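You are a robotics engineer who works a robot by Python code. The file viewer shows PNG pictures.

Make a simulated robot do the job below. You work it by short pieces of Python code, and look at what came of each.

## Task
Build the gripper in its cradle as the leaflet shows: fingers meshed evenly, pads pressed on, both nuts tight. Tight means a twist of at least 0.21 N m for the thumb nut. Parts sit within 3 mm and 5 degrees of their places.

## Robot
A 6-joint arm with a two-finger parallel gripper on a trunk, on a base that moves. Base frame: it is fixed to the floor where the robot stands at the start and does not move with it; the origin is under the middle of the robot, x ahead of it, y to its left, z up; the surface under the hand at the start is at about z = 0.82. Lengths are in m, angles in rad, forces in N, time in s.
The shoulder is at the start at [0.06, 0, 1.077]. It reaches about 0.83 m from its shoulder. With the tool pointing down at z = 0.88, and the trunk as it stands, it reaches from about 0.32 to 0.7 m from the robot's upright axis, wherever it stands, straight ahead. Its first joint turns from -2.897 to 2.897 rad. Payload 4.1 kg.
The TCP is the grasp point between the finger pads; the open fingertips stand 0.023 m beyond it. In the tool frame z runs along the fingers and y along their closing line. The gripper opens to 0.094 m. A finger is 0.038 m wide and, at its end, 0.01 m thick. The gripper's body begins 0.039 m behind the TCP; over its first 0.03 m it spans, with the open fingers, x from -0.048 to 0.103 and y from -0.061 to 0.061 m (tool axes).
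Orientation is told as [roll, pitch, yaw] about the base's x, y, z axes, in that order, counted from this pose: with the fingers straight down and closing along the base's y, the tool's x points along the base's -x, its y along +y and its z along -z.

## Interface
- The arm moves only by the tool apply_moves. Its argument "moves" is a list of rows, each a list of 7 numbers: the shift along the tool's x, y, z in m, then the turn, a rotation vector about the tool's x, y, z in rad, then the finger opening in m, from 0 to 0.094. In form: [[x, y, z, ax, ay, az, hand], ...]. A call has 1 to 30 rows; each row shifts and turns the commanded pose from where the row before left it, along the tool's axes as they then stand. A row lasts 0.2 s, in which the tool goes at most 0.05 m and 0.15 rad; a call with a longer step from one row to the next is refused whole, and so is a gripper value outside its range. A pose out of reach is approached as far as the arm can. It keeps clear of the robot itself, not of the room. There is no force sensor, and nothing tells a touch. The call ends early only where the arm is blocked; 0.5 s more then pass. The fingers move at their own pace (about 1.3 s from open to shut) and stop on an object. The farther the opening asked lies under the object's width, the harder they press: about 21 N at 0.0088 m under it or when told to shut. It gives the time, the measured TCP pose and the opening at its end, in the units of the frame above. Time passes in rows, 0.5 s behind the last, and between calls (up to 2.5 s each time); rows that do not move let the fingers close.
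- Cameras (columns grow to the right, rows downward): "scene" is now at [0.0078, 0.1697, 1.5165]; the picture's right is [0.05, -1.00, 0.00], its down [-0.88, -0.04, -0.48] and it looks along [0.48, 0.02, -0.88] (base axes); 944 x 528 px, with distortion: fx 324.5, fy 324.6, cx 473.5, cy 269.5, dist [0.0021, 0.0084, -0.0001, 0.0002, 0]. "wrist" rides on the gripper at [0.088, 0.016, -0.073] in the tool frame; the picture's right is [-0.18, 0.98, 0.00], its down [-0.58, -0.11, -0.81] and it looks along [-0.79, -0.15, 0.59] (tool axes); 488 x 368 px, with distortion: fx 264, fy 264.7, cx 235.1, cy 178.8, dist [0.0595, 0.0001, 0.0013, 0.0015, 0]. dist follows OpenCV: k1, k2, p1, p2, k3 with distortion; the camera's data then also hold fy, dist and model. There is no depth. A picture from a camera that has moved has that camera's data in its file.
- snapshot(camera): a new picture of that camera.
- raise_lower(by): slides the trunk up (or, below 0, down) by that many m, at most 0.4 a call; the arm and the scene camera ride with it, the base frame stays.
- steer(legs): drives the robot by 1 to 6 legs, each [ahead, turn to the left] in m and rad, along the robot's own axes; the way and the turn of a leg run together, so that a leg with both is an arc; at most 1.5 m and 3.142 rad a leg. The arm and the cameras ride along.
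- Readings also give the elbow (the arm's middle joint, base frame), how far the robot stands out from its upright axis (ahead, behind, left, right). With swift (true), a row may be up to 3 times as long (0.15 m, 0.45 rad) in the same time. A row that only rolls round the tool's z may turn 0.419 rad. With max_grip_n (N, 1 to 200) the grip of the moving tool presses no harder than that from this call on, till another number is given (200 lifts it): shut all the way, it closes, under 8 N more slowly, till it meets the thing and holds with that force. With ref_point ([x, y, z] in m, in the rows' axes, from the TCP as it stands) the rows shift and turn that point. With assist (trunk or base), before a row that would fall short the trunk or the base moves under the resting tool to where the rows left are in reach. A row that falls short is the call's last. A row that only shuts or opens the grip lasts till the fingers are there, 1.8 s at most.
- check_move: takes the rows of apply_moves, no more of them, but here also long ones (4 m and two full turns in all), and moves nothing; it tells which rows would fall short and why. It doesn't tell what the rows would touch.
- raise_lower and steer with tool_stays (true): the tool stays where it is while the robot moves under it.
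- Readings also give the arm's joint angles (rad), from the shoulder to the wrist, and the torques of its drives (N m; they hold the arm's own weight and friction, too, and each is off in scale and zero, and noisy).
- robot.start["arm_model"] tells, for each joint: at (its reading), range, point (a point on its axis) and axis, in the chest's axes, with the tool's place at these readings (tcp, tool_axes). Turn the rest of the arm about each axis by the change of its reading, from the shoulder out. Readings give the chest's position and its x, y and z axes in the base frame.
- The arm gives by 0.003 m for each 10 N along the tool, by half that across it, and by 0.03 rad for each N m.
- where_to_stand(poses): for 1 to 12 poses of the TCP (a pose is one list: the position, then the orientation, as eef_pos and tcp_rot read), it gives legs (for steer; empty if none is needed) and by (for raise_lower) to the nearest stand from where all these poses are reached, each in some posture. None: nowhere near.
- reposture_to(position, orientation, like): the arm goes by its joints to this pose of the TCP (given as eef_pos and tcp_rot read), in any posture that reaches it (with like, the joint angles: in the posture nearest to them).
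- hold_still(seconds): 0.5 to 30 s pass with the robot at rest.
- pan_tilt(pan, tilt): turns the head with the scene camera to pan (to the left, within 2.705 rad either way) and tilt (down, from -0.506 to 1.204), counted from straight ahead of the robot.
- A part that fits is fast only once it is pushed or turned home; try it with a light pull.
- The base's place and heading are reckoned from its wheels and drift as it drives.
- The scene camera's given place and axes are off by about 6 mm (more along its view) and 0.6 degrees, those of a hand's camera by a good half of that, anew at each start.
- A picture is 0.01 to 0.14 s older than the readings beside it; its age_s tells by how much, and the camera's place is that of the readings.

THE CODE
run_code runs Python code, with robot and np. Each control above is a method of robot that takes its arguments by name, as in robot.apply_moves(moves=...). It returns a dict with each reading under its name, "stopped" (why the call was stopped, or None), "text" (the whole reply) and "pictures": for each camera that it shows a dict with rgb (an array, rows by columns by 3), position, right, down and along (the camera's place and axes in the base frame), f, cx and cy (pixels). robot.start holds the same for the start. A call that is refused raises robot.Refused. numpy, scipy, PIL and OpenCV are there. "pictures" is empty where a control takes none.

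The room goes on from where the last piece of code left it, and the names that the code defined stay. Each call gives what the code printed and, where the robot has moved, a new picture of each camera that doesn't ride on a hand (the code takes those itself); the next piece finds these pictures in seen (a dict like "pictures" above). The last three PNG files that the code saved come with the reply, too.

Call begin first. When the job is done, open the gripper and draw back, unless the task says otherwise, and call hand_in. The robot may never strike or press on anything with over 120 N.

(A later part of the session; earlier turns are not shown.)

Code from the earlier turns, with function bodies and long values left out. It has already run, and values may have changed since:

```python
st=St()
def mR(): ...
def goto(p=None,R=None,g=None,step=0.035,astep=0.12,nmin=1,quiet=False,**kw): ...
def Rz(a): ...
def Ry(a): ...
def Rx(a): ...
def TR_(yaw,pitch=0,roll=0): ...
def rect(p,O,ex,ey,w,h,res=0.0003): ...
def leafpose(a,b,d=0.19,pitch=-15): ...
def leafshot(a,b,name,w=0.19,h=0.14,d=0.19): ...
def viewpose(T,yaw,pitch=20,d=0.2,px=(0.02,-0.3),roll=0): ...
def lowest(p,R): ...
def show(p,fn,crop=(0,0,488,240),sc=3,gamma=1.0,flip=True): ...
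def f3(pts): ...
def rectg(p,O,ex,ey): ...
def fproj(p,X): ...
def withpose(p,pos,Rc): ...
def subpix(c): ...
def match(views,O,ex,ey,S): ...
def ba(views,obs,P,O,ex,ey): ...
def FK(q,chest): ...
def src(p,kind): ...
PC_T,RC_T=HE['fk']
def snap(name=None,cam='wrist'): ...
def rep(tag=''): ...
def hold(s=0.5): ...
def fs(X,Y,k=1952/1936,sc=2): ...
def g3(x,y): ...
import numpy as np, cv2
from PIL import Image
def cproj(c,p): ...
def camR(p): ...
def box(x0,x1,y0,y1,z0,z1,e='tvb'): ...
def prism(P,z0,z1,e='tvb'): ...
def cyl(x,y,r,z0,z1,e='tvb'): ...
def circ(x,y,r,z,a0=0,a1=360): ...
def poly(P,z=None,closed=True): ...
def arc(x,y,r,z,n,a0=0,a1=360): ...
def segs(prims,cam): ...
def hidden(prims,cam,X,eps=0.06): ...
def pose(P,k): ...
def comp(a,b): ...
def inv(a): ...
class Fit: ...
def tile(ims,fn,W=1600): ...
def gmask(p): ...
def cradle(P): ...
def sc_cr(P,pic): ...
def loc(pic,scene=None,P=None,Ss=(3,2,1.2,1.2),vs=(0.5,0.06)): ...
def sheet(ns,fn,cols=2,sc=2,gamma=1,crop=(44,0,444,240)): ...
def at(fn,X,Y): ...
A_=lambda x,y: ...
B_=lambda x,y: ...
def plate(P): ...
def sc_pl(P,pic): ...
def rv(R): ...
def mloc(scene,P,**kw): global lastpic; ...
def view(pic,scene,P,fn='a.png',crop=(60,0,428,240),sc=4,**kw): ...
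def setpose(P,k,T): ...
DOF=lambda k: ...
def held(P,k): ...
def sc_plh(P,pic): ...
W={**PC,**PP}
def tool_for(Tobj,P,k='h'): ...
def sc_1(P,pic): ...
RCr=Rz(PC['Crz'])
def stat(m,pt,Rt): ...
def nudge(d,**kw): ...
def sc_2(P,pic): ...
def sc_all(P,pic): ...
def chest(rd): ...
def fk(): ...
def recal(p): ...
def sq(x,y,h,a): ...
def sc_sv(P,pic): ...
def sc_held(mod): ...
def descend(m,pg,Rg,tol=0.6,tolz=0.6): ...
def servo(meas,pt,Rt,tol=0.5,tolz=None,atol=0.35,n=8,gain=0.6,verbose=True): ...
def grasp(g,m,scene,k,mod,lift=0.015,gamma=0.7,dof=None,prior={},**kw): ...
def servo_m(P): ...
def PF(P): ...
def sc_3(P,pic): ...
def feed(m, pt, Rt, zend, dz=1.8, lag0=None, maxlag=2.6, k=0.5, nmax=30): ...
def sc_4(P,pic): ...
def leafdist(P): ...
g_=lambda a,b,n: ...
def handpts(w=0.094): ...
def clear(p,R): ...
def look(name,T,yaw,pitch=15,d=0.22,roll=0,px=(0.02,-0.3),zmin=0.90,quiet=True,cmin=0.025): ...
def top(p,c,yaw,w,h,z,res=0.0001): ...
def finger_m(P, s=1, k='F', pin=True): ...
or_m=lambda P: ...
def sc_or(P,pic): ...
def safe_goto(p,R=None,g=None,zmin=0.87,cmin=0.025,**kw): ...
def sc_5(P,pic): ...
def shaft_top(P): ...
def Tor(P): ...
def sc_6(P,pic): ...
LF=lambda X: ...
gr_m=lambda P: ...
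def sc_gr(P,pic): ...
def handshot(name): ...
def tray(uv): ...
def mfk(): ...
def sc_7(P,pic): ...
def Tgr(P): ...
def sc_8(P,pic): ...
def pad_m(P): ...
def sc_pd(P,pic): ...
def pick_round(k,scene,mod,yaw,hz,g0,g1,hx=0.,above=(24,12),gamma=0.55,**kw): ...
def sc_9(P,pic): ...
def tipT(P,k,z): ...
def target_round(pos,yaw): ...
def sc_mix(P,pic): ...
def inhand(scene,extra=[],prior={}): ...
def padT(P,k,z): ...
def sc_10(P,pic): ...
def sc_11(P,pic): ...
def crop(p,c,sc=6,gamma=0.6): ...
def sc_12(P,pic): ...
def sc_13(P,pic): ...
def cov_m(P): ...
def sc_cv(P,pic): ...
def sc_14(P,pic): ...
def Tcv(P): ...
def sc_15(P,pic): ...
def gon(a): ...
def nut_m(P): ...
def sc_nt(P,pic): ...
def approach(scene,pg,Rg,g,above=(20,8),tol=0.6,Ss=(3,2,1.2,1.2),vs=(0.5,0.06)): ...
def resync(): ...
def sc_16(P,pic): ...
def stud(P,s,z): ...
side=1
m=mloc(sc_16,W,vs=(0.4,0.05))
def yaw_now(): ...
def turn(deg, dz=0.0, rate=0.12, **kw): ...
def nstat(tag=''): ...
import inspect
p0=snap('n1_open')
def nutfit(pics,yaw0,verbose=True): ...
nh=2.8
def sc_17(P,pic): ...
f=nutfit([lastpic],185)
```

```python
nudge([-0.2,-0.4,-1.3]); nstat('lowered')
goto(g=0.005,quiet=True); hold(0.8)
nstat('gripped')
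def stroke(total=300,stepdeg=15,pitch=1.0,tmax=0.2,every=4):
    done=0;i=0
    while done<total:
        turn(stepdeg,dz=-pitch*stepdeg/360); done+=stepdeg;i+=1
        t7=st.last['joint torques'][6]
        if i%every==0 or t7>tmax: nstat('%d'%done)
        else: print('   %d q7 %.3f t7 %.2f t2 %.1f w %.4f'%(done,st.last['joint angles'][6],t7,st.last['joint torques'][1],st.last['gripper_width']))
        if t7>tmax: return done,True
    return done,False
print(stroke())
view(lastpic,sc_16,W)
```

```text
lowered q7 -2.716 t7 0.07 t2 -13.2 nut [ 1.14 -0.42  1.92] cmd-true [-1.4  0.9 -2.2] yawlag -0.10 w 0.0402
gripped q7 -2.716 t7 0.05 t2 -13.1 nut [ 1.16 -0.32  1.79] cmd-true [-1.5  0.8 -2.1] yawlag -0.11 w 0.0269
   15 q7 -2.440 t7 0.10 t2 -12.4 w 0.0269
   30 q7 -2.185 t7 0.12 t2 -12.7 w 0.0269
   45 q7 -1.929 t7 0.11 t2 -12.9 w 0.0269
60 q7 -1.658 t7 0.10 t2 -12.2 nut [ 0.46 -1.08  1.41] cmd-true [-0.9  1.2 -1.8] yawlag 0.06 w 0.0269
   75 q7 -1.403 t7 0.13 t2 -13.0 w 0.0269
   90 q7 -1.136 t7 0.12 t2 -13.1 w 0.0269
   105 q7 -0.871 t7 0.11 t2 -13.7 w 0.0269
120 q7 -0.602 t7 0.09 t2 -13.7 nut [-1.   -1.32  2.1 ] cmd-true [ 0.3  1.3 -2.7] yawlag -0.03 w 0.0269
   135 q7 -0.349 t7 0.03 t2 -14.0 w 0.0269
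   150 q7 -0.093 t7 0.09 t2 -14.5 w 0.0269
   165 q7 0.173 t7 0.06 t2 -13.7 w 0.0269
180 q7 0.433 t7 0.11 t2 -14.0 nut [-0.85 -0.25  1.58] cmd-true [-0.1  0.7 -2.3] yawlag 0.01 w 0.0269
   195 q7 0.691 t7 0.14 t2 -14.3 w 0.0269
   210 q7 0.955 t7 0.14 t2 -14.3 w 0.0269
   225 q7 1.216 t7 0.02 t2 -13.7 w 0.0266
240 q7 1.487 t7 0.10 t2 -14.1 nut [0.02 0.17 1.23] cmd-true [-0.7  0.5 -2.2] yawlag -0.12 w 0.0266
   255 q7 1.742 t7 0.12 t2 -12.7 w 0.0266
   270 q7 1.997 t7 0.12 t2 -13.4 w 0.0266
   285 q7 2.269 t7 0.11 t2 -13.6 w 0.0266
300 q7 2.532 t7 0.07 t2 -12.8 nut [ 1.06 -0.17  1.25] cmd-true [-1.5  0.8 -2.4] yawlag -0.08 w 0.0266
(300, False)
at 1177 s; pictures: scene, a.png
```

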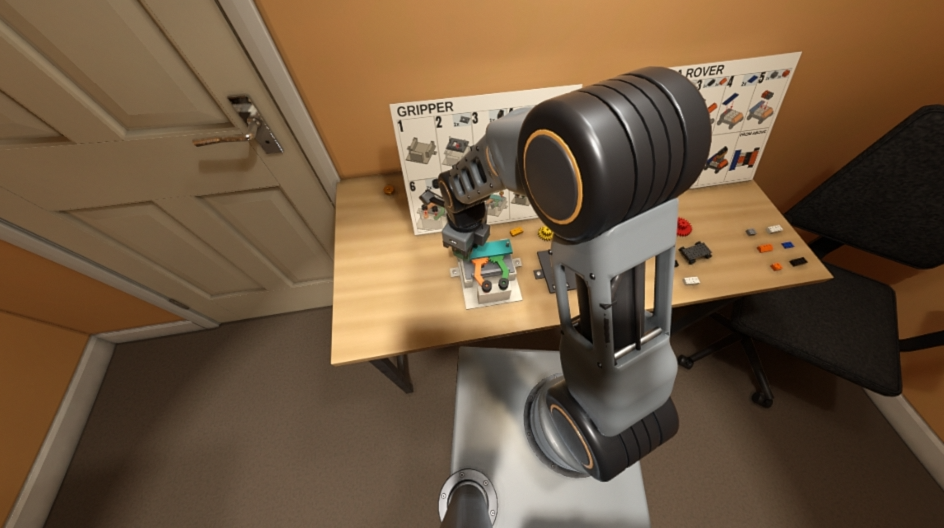

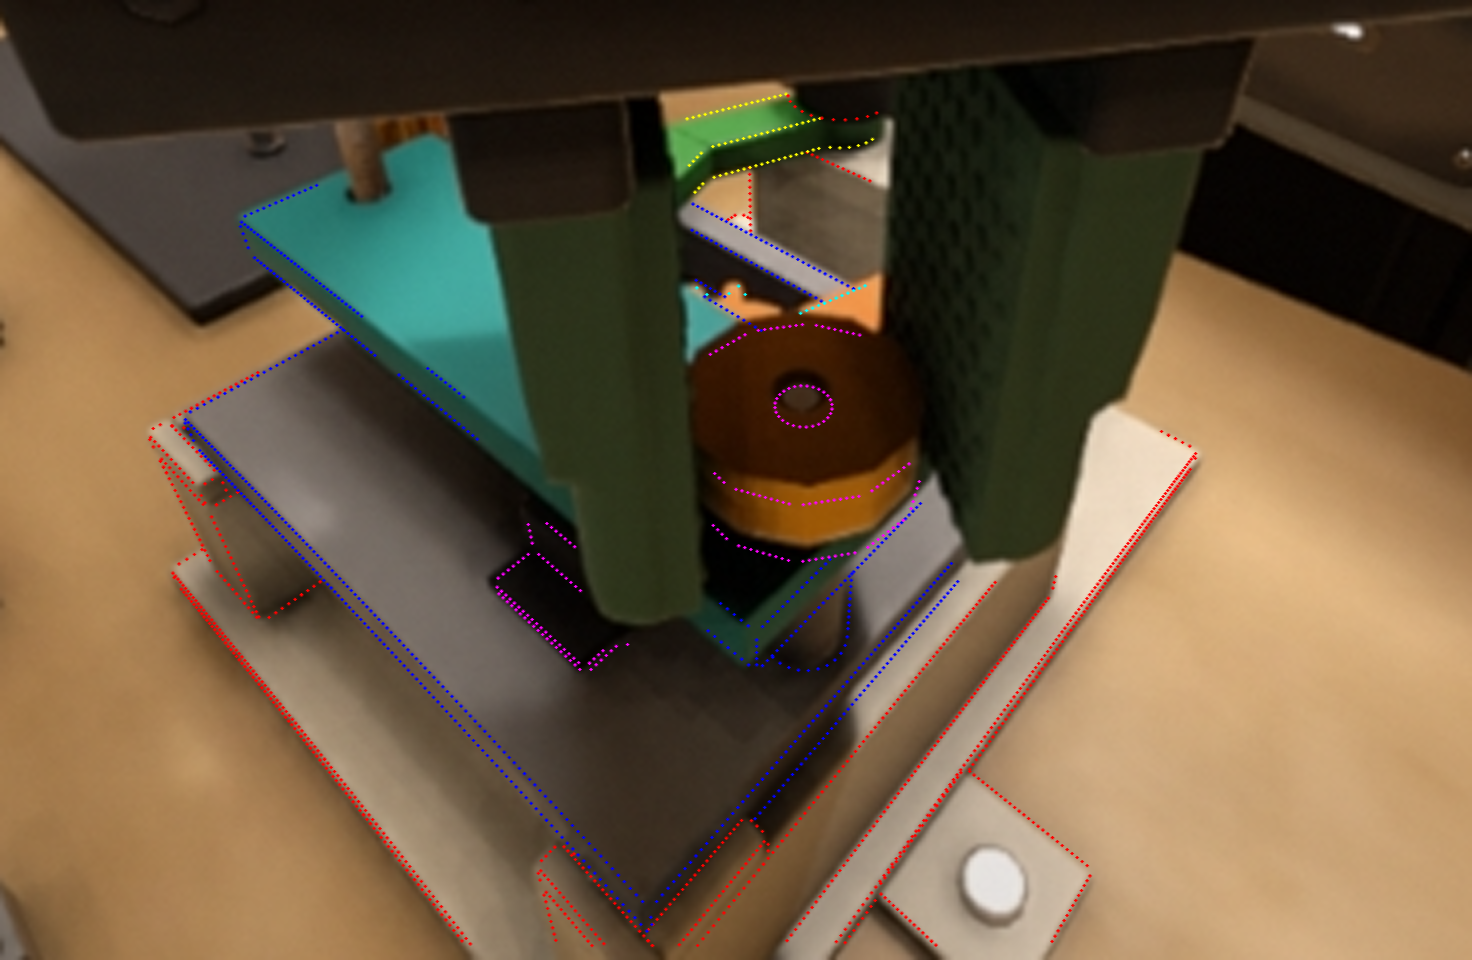

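```python
def backturn(total=300,n=4):
    goto(g=0.040,quiet=True); hold(0.5)
    ps=[snap()]
    for i in range(n):
        turn(-total/n); hold(0.5); ps.append(snap())
    return ps
def nutfit(pics,yaw0,verbose=True):
    P=dict(W); c=stud(W,side,W['Kz']+W['Kt']); P['Nx'],P['Ny'],P['Nz'],P['Nrz']=c[0],c[1],c[2]+nh,yaw0
    f=Fit(sc_17,P,pics,(PC_T,RC_T),gmask).run(['Nx','Ny','Nz','Nrz']+(['Px','Py','Prz'] if len(pics)>1 else []),Ss=(3,2,1.2,1.2),vs=(0.5,0.06),verbose=verbose)
    c=stud(f.P,side,W['Kz']+W['Kt'])
    print('nut rel. stud',np.round(RCr.T@(np.array([f.P['Nx'],f.P['Ny'],f.P['Nz']])-c),2),'rz',round(f.P['Nrz'],1)); return f
ps=backturn()
nh=2.0
f=nutfit(ps,188)
Image.fromarray(f.draw(len(ps)-1,crop=(60,0,428,240),sc=4)).save('a.png')
Image.fromarray(f.draw(2,crop=(60,0,428,240),sc=4)).save('b.png')
```

```text
n [1030, 1039, 582, 678, 716] med|r| [0.38, 0.3, 0.2, 0.26, 0.42]
Nx 397.10(0.06)  Ny 196.46(0.05)  Nz 895.25(0.05)  Nrz 191.18(0.85)  Px -0.45(0.04)  Py -0.43(0.04)  Prz -0.13(0.04)
nut rel. stud [-0.18 -0.12  2.33] rz 191.2
at 1190 s; pictures: scene, a.png, b.png
```

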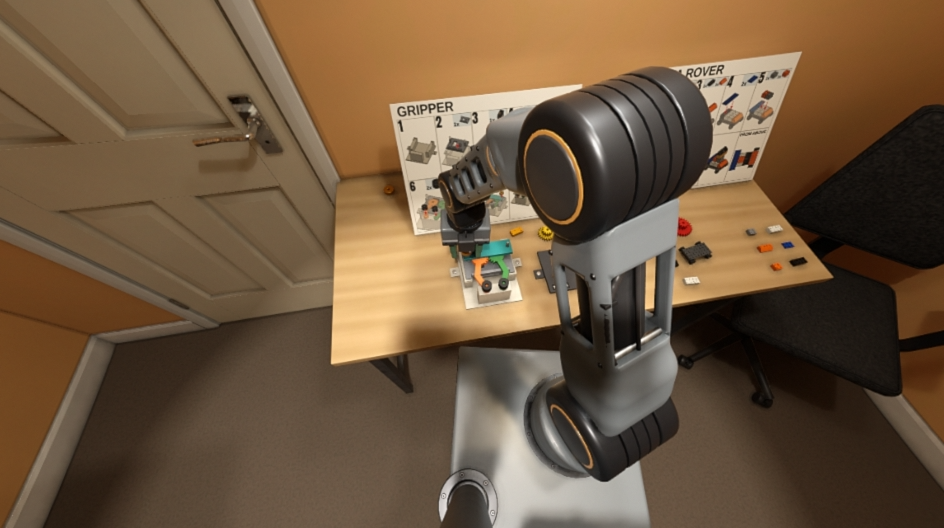

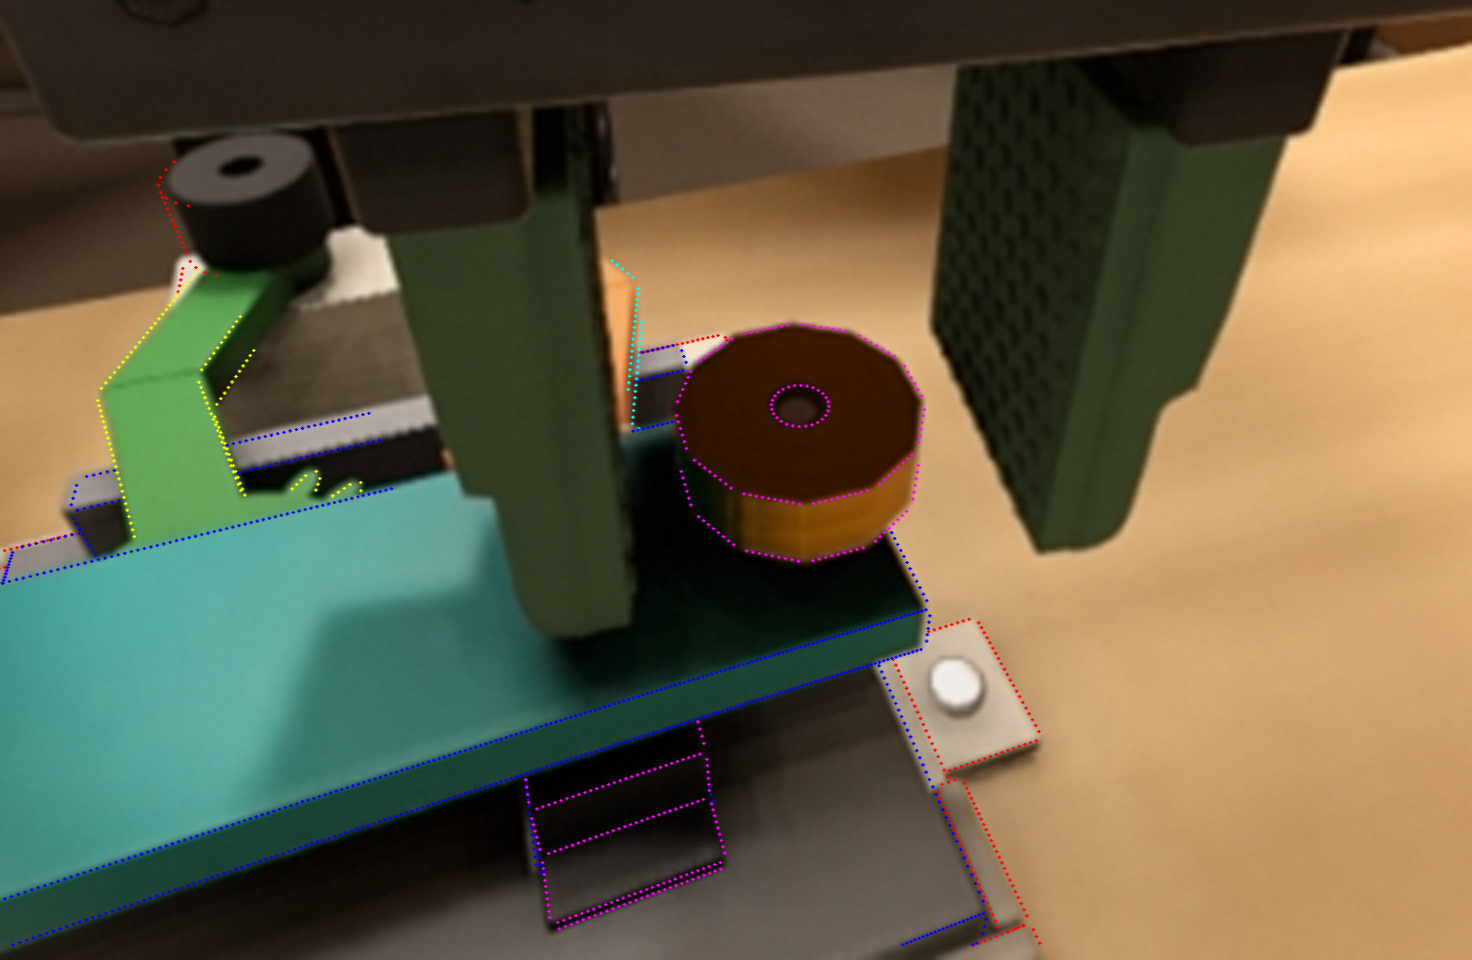

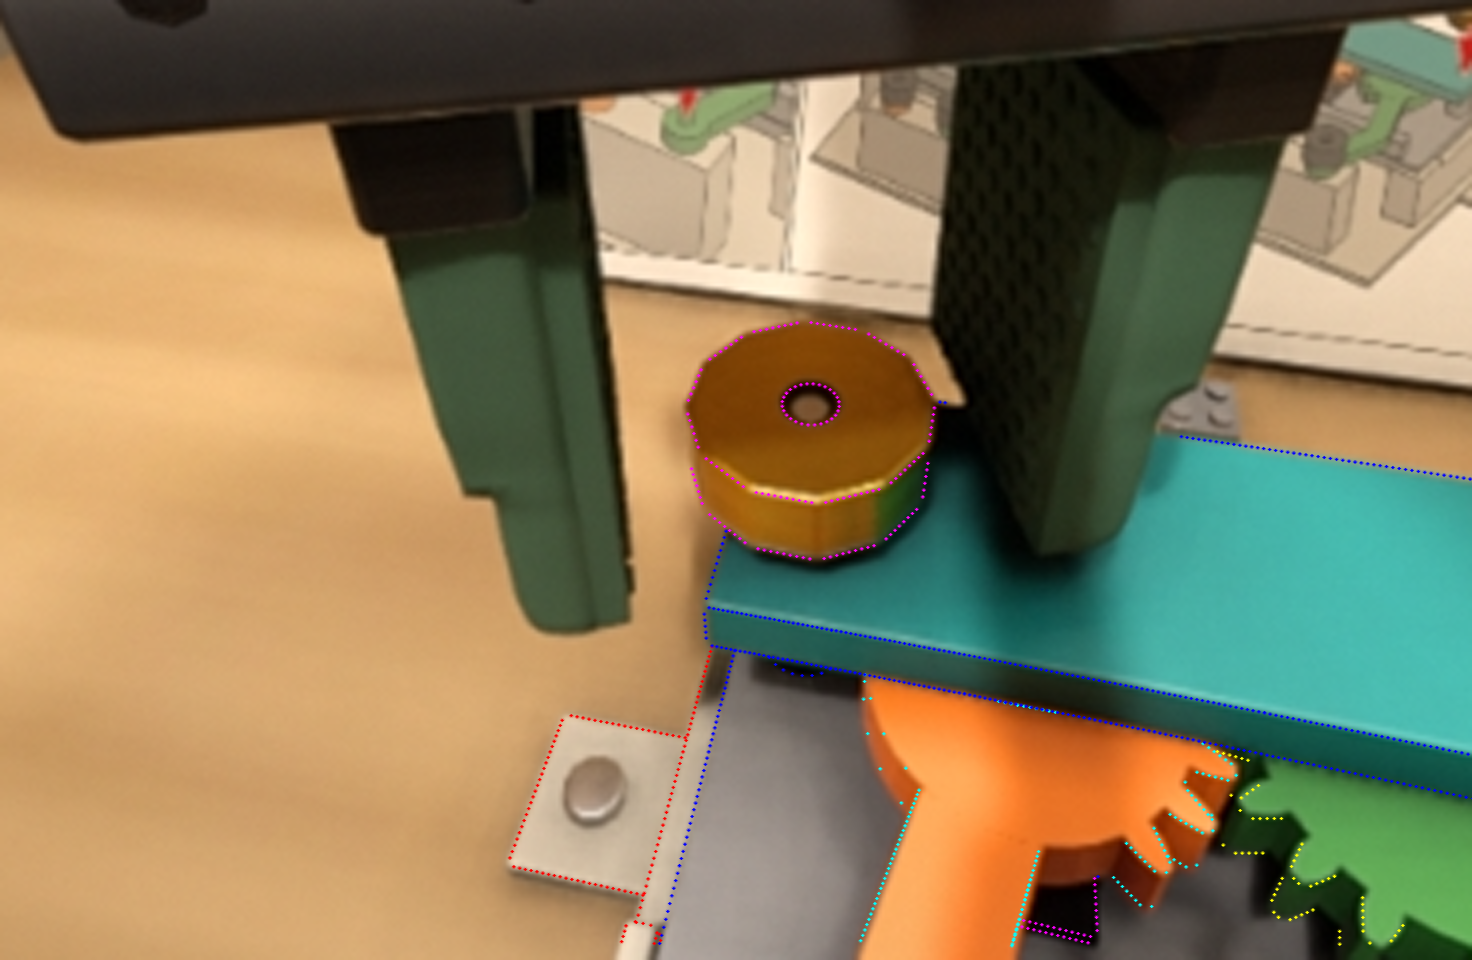

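```python
def centre(nh,hz=-26.3,yaw=None,tol=0.5):
    R,p=m()
    yaw=curyaw() if yaw is None else yaw
    Rt=TR_(yaw); pt=stud(W,side,W['Kz']+W['Kt'])+[0,0,nh-hz]
    return servo(m,pt,Rt,tol=tol,tolz=0.7,n=5)
def curyaw():
    x=-st.R[:,0]; return np.degrees(np.arctan2(x[1],x[0]))
print(curyaw(), np.round(TR_(curyaw())-st.R,4))
for k in ['Px','Py','Prz']: W[k]=f.P[k]
m=mloc(sc_15,W,vs=(0.5,0.06))
centre(2.3)
goto(g=0.005,quiet=True); hold(0.8)
nstat('gripped')
print(stroke(pitch=1.2))
ps=backturn()
nh=1.5
f=nutfit(ps,188)
Image.fromarray(f.draw(2,crop=(60,0,428,240),sc=4)).save('b.png')
```

```text
-174.76192834965664 [[ 0.      0.      0.0047]
 [ 0.      0.      0.0003]
 [ 0.0047  0.0001 -0.    ]]
 servo 5 err [-0.1   0.04 -0.02] [0.13 0.04 0.02] cmd-true [-0.5  1.7 -3.2]
gripped q7 -2.705 t7 0.07 t2 -12.9 nut [ 0.46 -0.26  1.24] cmd-true [-0.2  1.9 -3.4] yawlag 0.00 w 0.0273
   15 q7 -2.440 t7 0.12 t2 -12.9 w 0.0273
   30 q7 -2.175 t7 0.10 t2 -12.6 w 0.0273
   45 q7 -1.909 t7 0.10 t2 -13.3 w 0.0273
60 q7 -1.651 t7 0.15 t2 -12.8 nut [ 0.27 -0.04  0.62] cmd-true [-0.1  1.4 -2.9] yawlag 0.17 w 0.0273
   75 q7 -1.388 t7 0.11 t2 -13.0 w 0.0273
   90 q7 -1.129 t7 0.12 t2 -13.2 w 0.0273
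   105 q7 -0.880 t7 0.04 t2 -13.0 w 0.0273
120 q7 -0.614 t7 0.13 t2 -12.8 nut [-0.66 -0.47  1.63] cmd-true [ 0.5  2.  -4.1] yawlag 0.24 w 0.0273
   135 q7 -0.353 t7 0.11 t2 -13.2 w 0.0273
   150 q7 -0.087 t7 0.07 t2 -12.9 w 0.0273
   165 q7 0.176 t7 0.11 t2 -12.9 w 0.0273
180 q7 0.435 t7 0.11 t2 -12.9 nut [-0.42  0.19  0.77] cmd-true [ 0.1  1.6 -3.5] yawlag 0.14 w 0.0273
   195 q7 0.700 t7 0.11 t2 -12.8 w 0.0273
   210 q7 0.955 t7 0.13 t2 -14.3 w 0.0273
   225 q7 1.220 t7 0.09 t2 -13.2 w 0.0273
240 q7 1.485 t7 0.09 t2 -13.4 nut [0.52 1.19 1.18] cmd-true [-0.6  0.9 -4.1] yawlag 0.06 w 0.0273
   255 q7 1.742 t7 0.13 t2 -14.6 w 0.0273
   270 q7 2.014 t7 0.04 t2 -13.7 w 0.0273
   285 q7 2.267 t7 0.09 t2 -13.5 w 0.0272
300 q7 2.529 t7 0.10 t2 -13.6 nut [1.4  0.58 1.37] cmd-true [-1.2  1.4 -4.5] yawlag -0.01 w 0.0272
(300, False)
n [1045, 1096, 593, 805, 798] med|r| [0.38, 0.39, 0.27, 0.22, 0.39]
Nx 397.90(0.05)  Ny 196.96(0.05)  Nz 894.43(0.05)  Nrz 191.85(0.83)  Px 0.19(0.04)  Py -0.37(0.04)  Prz -0.20(0.03)
nut rel. stud [0.03 0.14 1.51] rz 191.8
at 1229 s; pictures: scene, b.png
```

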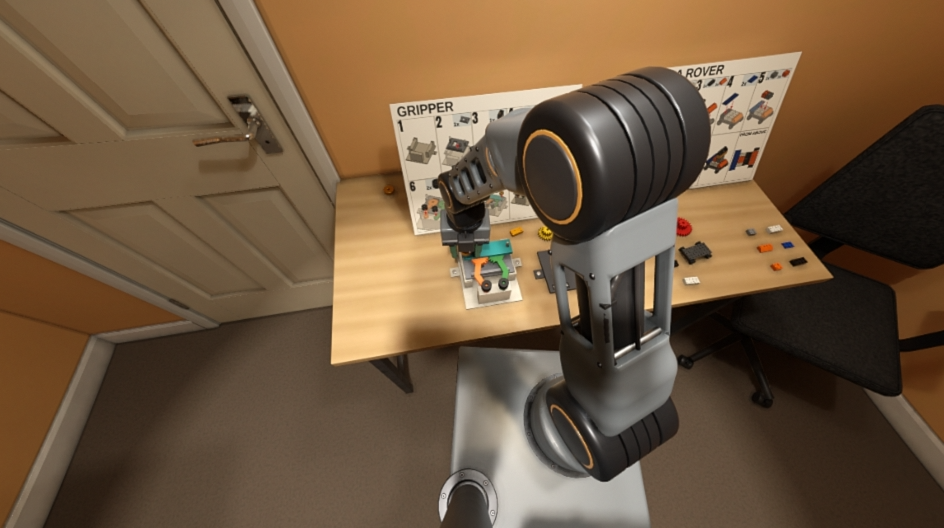

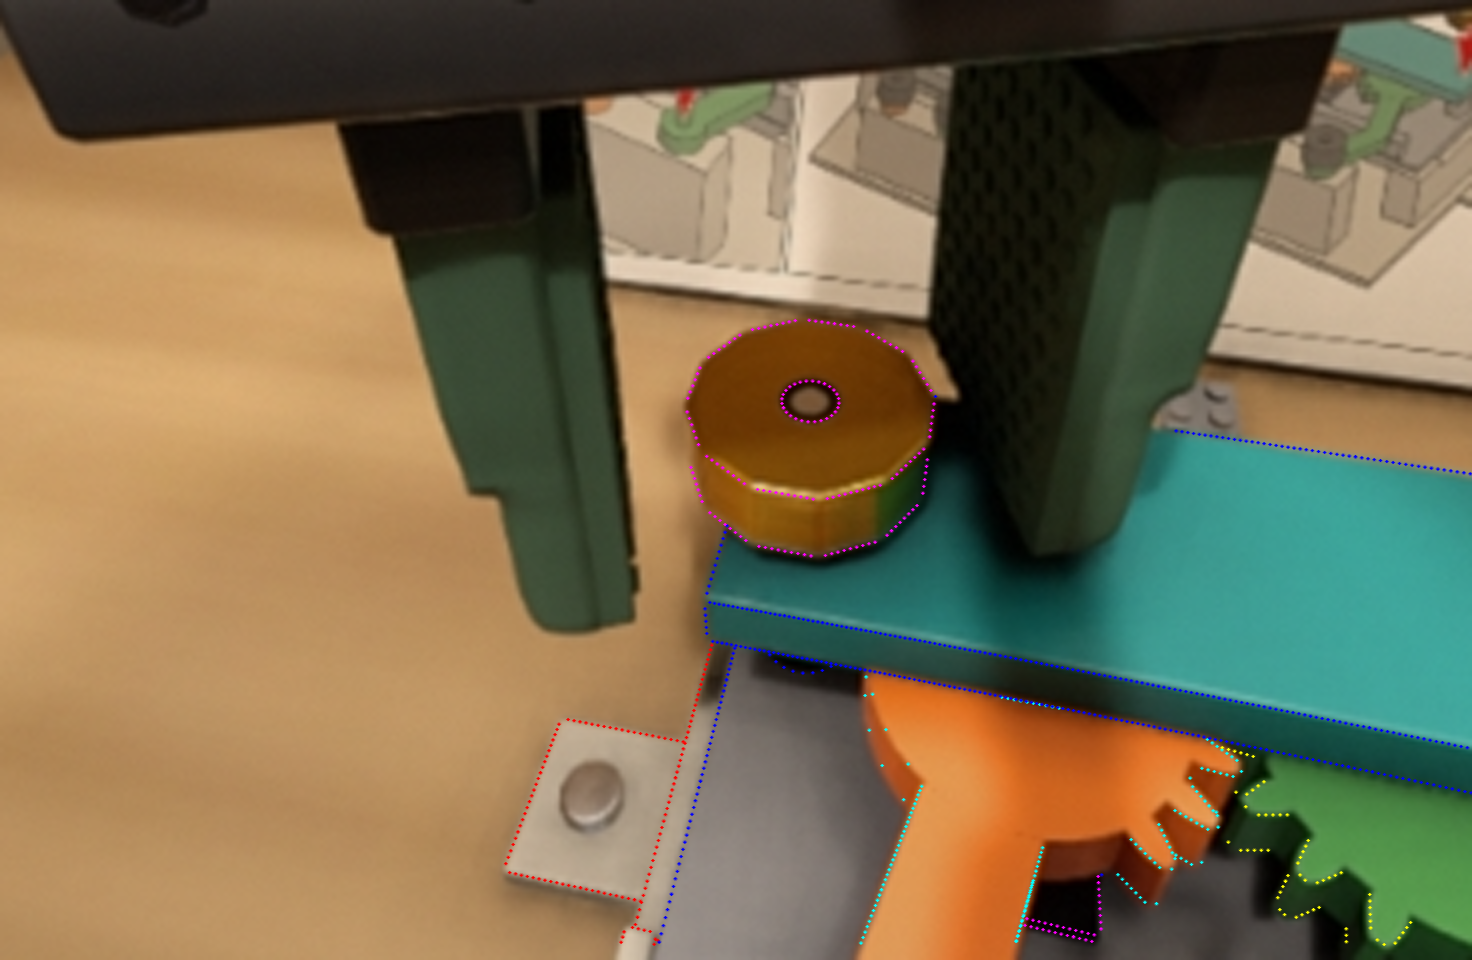

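```python
for k in ['Px','Py','Prz']: W[k]=f.P[k]
centre(1.5)
goto(g=0.005,quiet=True); hold(0.8)
nstat('gripped')
r=stroke(pitch=1.0); print(r)
if not r[1]:
    ps=backturn()
    nh=0.7
    f=nutfit(ps,188)
    Image.fromarray(f.draw(2,crop=(60,0,428,240),sc=4)).save('b.png')
else: view(lastpic,sc_15,W)
```

```text
servo 5 err [-0.55 -0.08  0.15] [ 0.16 -0.13  0.26] cmd-true [-1.5  0.7 -3.5]
gripped q7 -2.698 t7 0.08 t2 -13.2 nut [ 0.73 -0.31 -0.06] cmd-true [-1.2  1.2 -3.3] yawlag -0.13 w 0.0254
   15 q7 -2.440 t7 0.10 t2 -12.6 w 0.0254
   30 q7 -2.183 t7 0.13 t2 -14.0 w 0.0254
   45 q7 -1.920 t7 0.11 t2 -14.5 w 0.0254
60 q7 -1.669 t7 0.09 t2 -13.7 nut [ 0.61 -0.4  -0.37] cmd-true [-1.3  1.2 -3.2] yawlag 0.25 w 0.0254
   75 q7 -1.398 t7 0.09 t2 -13.1 w 0.0254
   90 q7 -1.138 t7 0.13 t2 -13.3 w 0.0254
   105 q7 -0.883 t7 0.02 t2 -13.6 w 0.0254
120 q7 -0.609 t7 0.09 t2 -13.5 nut [-0.71 -0.73  0.74] cmd-true [-0.2  1.4 -4.5] yawlag 0.17 w 0.0254
   135 q7 -0.354 t7 0.10 t2 -14.4 w 0.0254
   150 q7 -0.099 t7 0.05 t2 -13.9 w 0.0254
   165 q7 0.166 t7 0.11 t2 -14.5 w 0.0254
180 q7 0.426 t7 0.03 t2 -14.5 nut [-0.63  0.08 -0.15] cmd-true [-0.4  1.  -3.8] yawlag 0.36 w 0.0254
   195 q7 0.689 t7 0.10 t2 -14.1 w 0.0254
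   210 q7 0.956 t7 0.11 t2 -13.5 w 0.0254
   225 q7 1.211 t7 0.04 t2 -14.1 w 0.0254
240 q7 1.473 t7 0.11 t2 -14.2 nut [0.25 0.12 0.66] cmd-true [-1.2  1.3 -4.7] yawlag 0.11 w 0.0254
   255 q7 1.733 t7 0.08 t2 -13.9 w 0.0254
   270 q7 2.009 t7 0.07 t2 -13.8 w 0.0254
   285 q7 2.269 t7 0.08 t2 -13.4 w 0.0254
300 q7 2.522 t7 0.11 t2 -13.5 nut [-0.42  0.01  0.64] cmd-true [-0.3  1.3 -4.9] yawlag 0.18 w 0.0254
(300, False)
n [1035, 1011, 562, 646, 788] med|r| [0.4, 0.28, 0.22, 0.27, 0.41]
Nx 397.27(0.06)  Ny 196.47(0.05)  Nz 893.60(0.05)  Nrz 192.11(0.84)  Px -0.34(0.04)  Py -0.56(0.04)  Prz -0.20(0.04)
nut rel. stud [-0.17 -0.01  0.68] rz 192.1
at 1269 s; pictures: scene, b.png
```

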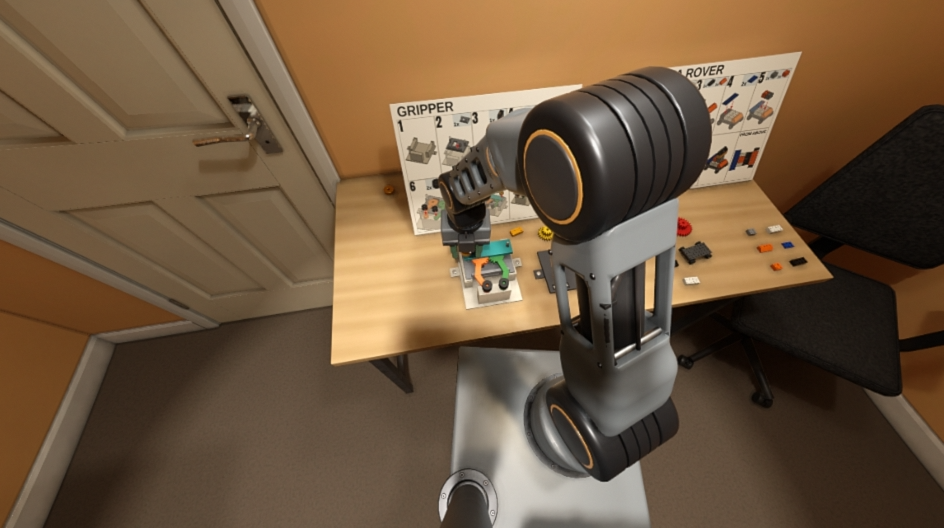

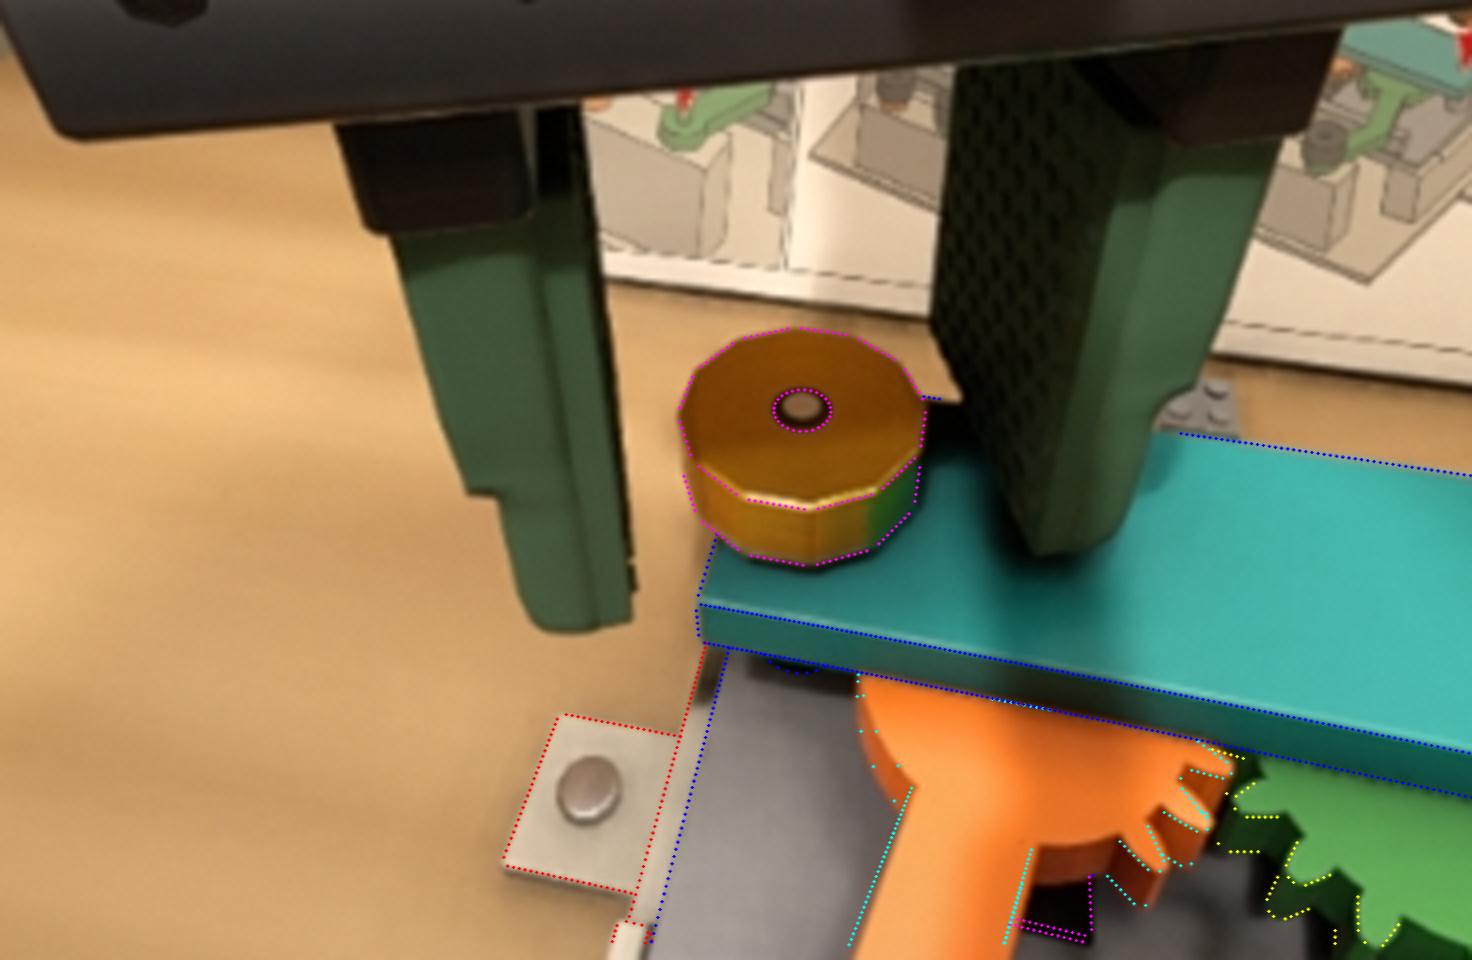

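```python
for k in ['Px','Py','Prz']: W[k]=f.P[k]
centre(0.7,hz=-26.6)
goto(g=0.005,quiet=True); hold(0.8)
nstat('gripped')
r=stroke(stepdeg=6,pitch=1.0,tmax=0.19,every=10); print(r)
view(lastpic,sc_15,W)
```

```text
servo 3 err [ 0.12 -0.09 -0.39] [-0.19 -0.02  0.18] cmd-true [-0.7  0.7 -5.4]
gripped q7 -2.709 t7 0.06 t2 -12.9 nut [0.28 0.15 0.17] cmd-true [-0.6  0.8 -5.4] yawlag -0.16 w 0.0267
   6 q7 -2.613 t7 0.12 t2 -12.9 w 0.0267
   12 q7 -2.503 t7 0.09 t2 -13.1 w 0.0267
   18 q7 -2.403 t7 0.12 t2 -11.6 w 0.0267
   24 q7 -2.290 t7 0.08 t2 -12.7 w 0.0267
   30 q7 -2.185 t7 0.09 t2 -12.3 w 0.0267
   36 q7 -2.084 t7 0.14 t2 -12.6 w 0.0267
   42 q7 -1.977 t7 0.12 t2 -12.9 w 0.0267
   48 q7 -1.873 t7 0.11 t2 -12.8 w 0.0267
   54 q7 -1.763 t7 0.03 t2 -13.3 w 0.0267
60 q7 -1.660 t7 0.09 t2 -13.0 nut [ 0.63  0.16 -0.7 ] cmd-true [-1.1  0.5 -4.7] yawlag 0.32 w 0.0267
   66 q7 -1.550 t7 0.11 t2 -12.9 w 0.0267
   72 q7 -1.440 t7 0.06 t2 -12.6 w 0.0267
   78 q7 -1.340 t7 0.04 t2 -12.6 w 0.0267
   84 q7 -1.230 t7 0.11 t2 -13.3 w 0.0267
   90 q7 -1.129 t7 0.09 t2 -12.8 w 0.0267
   96 q7 -1.023 t7 0.09 t2 -13.0 w 0.0267
   102 q7 -0.916 t7 0.08 t2 -12.8 w 0.0267
   108 q7 -0.813 t7 0.10 t2 -13.1 w 0.0267
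   114 q7 -0.716 t7 0.13 t2 -11.8 w 0.0267
120 q7 -0.606 t7 0.09 t2 -12.0 nut [-0.34 -0.45  0.6 ] cmd-true [-0.4  1.  -6.2] yawlag 0.27 w 0.0267
   126 q7 -0.504 t7 0.13 t2 -11.7 w 0.0267
   132 q7 -0.396 t7 0.10 t2 -13.3 w 0.0267
   138 q7 -0.293 t7 0.10 t2 -12.4 w 0.0267
   144 q7 -0.190 t7 0.07 t2 -12.7 w 0.0267
   150 q7 -0.087 t7 0.11 t2 -12.4 w 0.0267
   156 q7 0.021 t7 0.14 t2 -12.2 w 0.0267
   162 q7 0.126 t7 0.08 t2 -12.8 w 0.0267
   168 q7 0.230 t7 0.13 t2 -12.5 w 0.0267
   174 q7 0.332 t7 0.12 t2 -12.9 w 0.0267
180 q7 0.436 t7 0.12 t2 -12.9 nut [-0.48  0.16 -0.24] cmd-true [-0.5  0.7 -5.5] yawlag 0.41 w 0.0267
   186 q7 0.545 t7 0.16 t2 -12.9 w 0.0267
   192 q7 0.646 t7 0.16 t2 -12.9 w 0.0267
   198 q7 0.754 t7 0.13 t2 -11.7 w 0.0267
   204 q7 0.857 t7 0.12 t2 -13.4 w 0.0267
   210 q7 0.958 t7 0.10 t2 -13.7 w 0.0267
   216 q7 1.058 t7 0.15 t2 -13.9 w 0.0267
222 q7 1.162 t7 0.21 t2 -12.4 nut [-0.39  0.17  0.38] cmd-true [-0.4  1.1 -6.2] yawlag 0.27 w 0.0267
(222, True)
at 1294 s; pictures: scene, a.png
```

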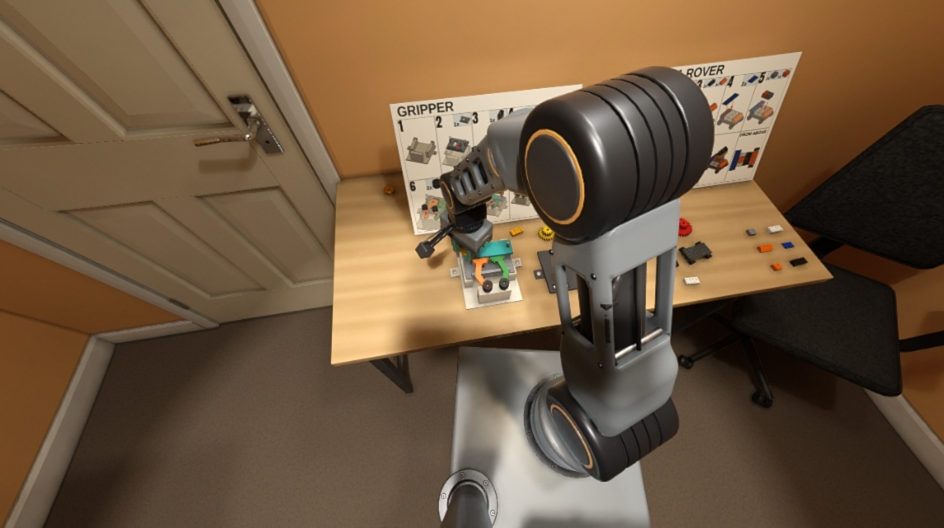

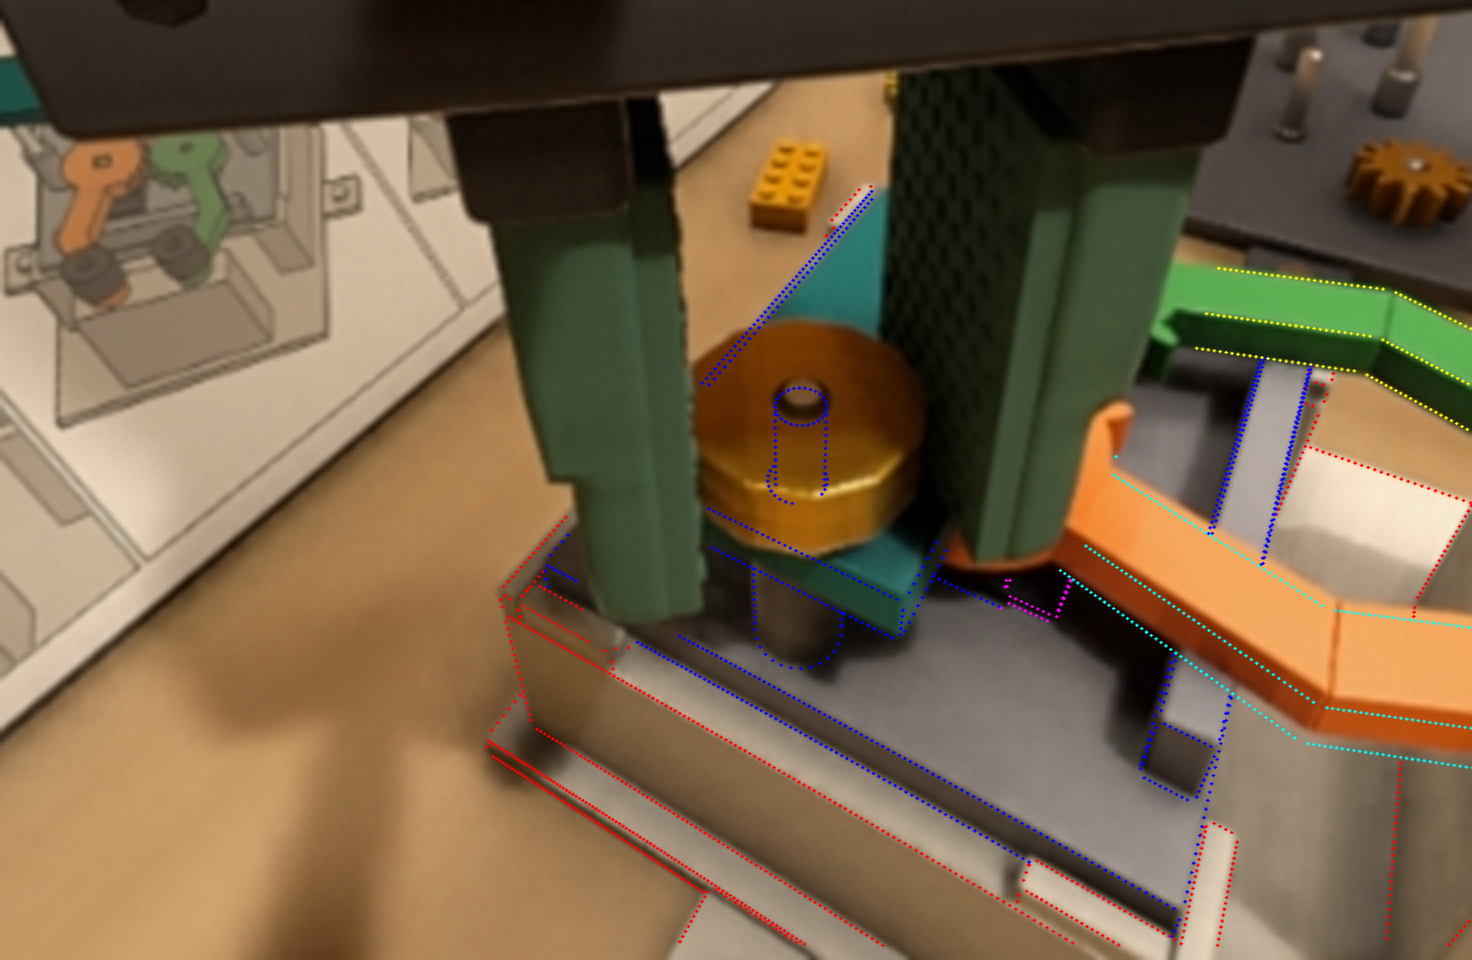

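```python
def t7avg(n=3):
    v=[st.last['joint torques'][6]]
    for i in range(n-1):
        hold(0.5); v.append(st.last['joint torques'][6])
    return v
for i in range(8):
    turn(3,dz=0); v=t7avg(3)
    print('q7 %.3f'%st.last['joint angles'][6],v,round(np.mean(v),3),'w',st.last['gripper_width'],'yawlag %.2f'%rv(fk()[1]@st.R.T)[2])
    if np.mean(v)>0.36: break
nstat()
view(lastpic,sc_15,W)
```

```text
q7 1.213 [0.19, 0.11, 0.1] 0.133 w 0.0267 yawlag 0.36
q7 1.258 [0.2, 0.11, 0.1] 0.137 w 0.0267 yawlag 0.44
q7 1.318 [0.21, 0.18, 0.15] 0.18 w 0.0267 yawlag 0.28
q7 1.368 [0.19, 0.09, 0.14] 0.14 w 0.0267 yawlag 0.33
q7 1.422 [0.21, 0.16, 0.12] 0.163 w 0.0267 yawlag 0.38
q7 1.471 [0.2, 0.16, 0.12] 0.16 w 0.0267 yawlag 0.52
q7 1.525 [0.21, 0.16, 0.13] 0.167 w 0.0267 yawlag 0.33
q7 1.573 [0.23, 0.13, 0.17] 0.177 w 0.0267 yawlag 0.28
 q7 1.573 t7 0.17 t2 -12.9 nut [-0.4  -0.17  1.18] cmd-true [-0.3  1.6 -7. ] yawlag 0.28 w 0.0267
at 1306 s; pictures: scene, a.png
```

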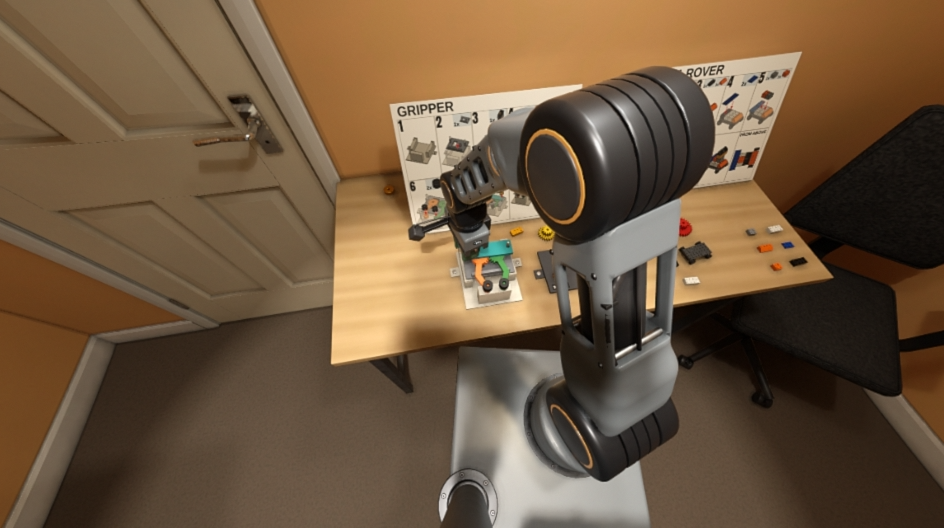

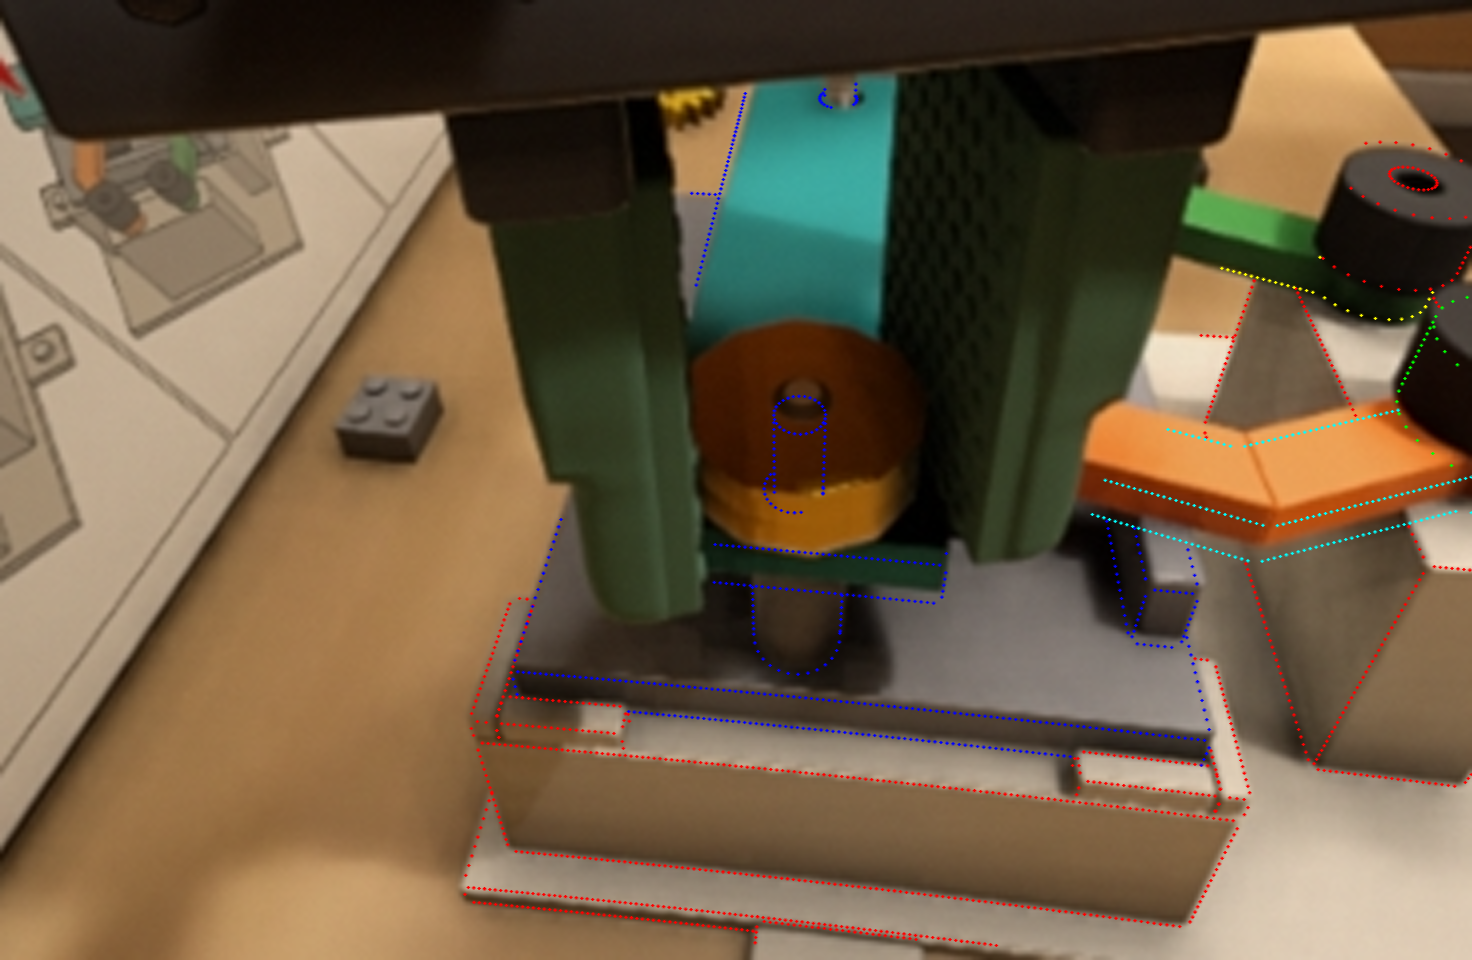

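```python
nudge([0,0,-1.5]); nstat()
nudge([0,0,-1.2]); nstat()
view(lastpic,sc_15,W)
```

```text
q7 1.574 t7 0.10 t2 -12.9 nut [-0.34  0.17 -0.68] cmd-true [-0.4  1.2 -6.7] yawlag 0.36 w 0.0267
 q7 1.571 t7 0.10 t2 -11.1 nut [-0.24  0.17 -0.69] cmd-true [-0.5  1.2 -7.9] yawlag 0.33 w 0.0267
at 1308 s; pictures: scene, a.png
```

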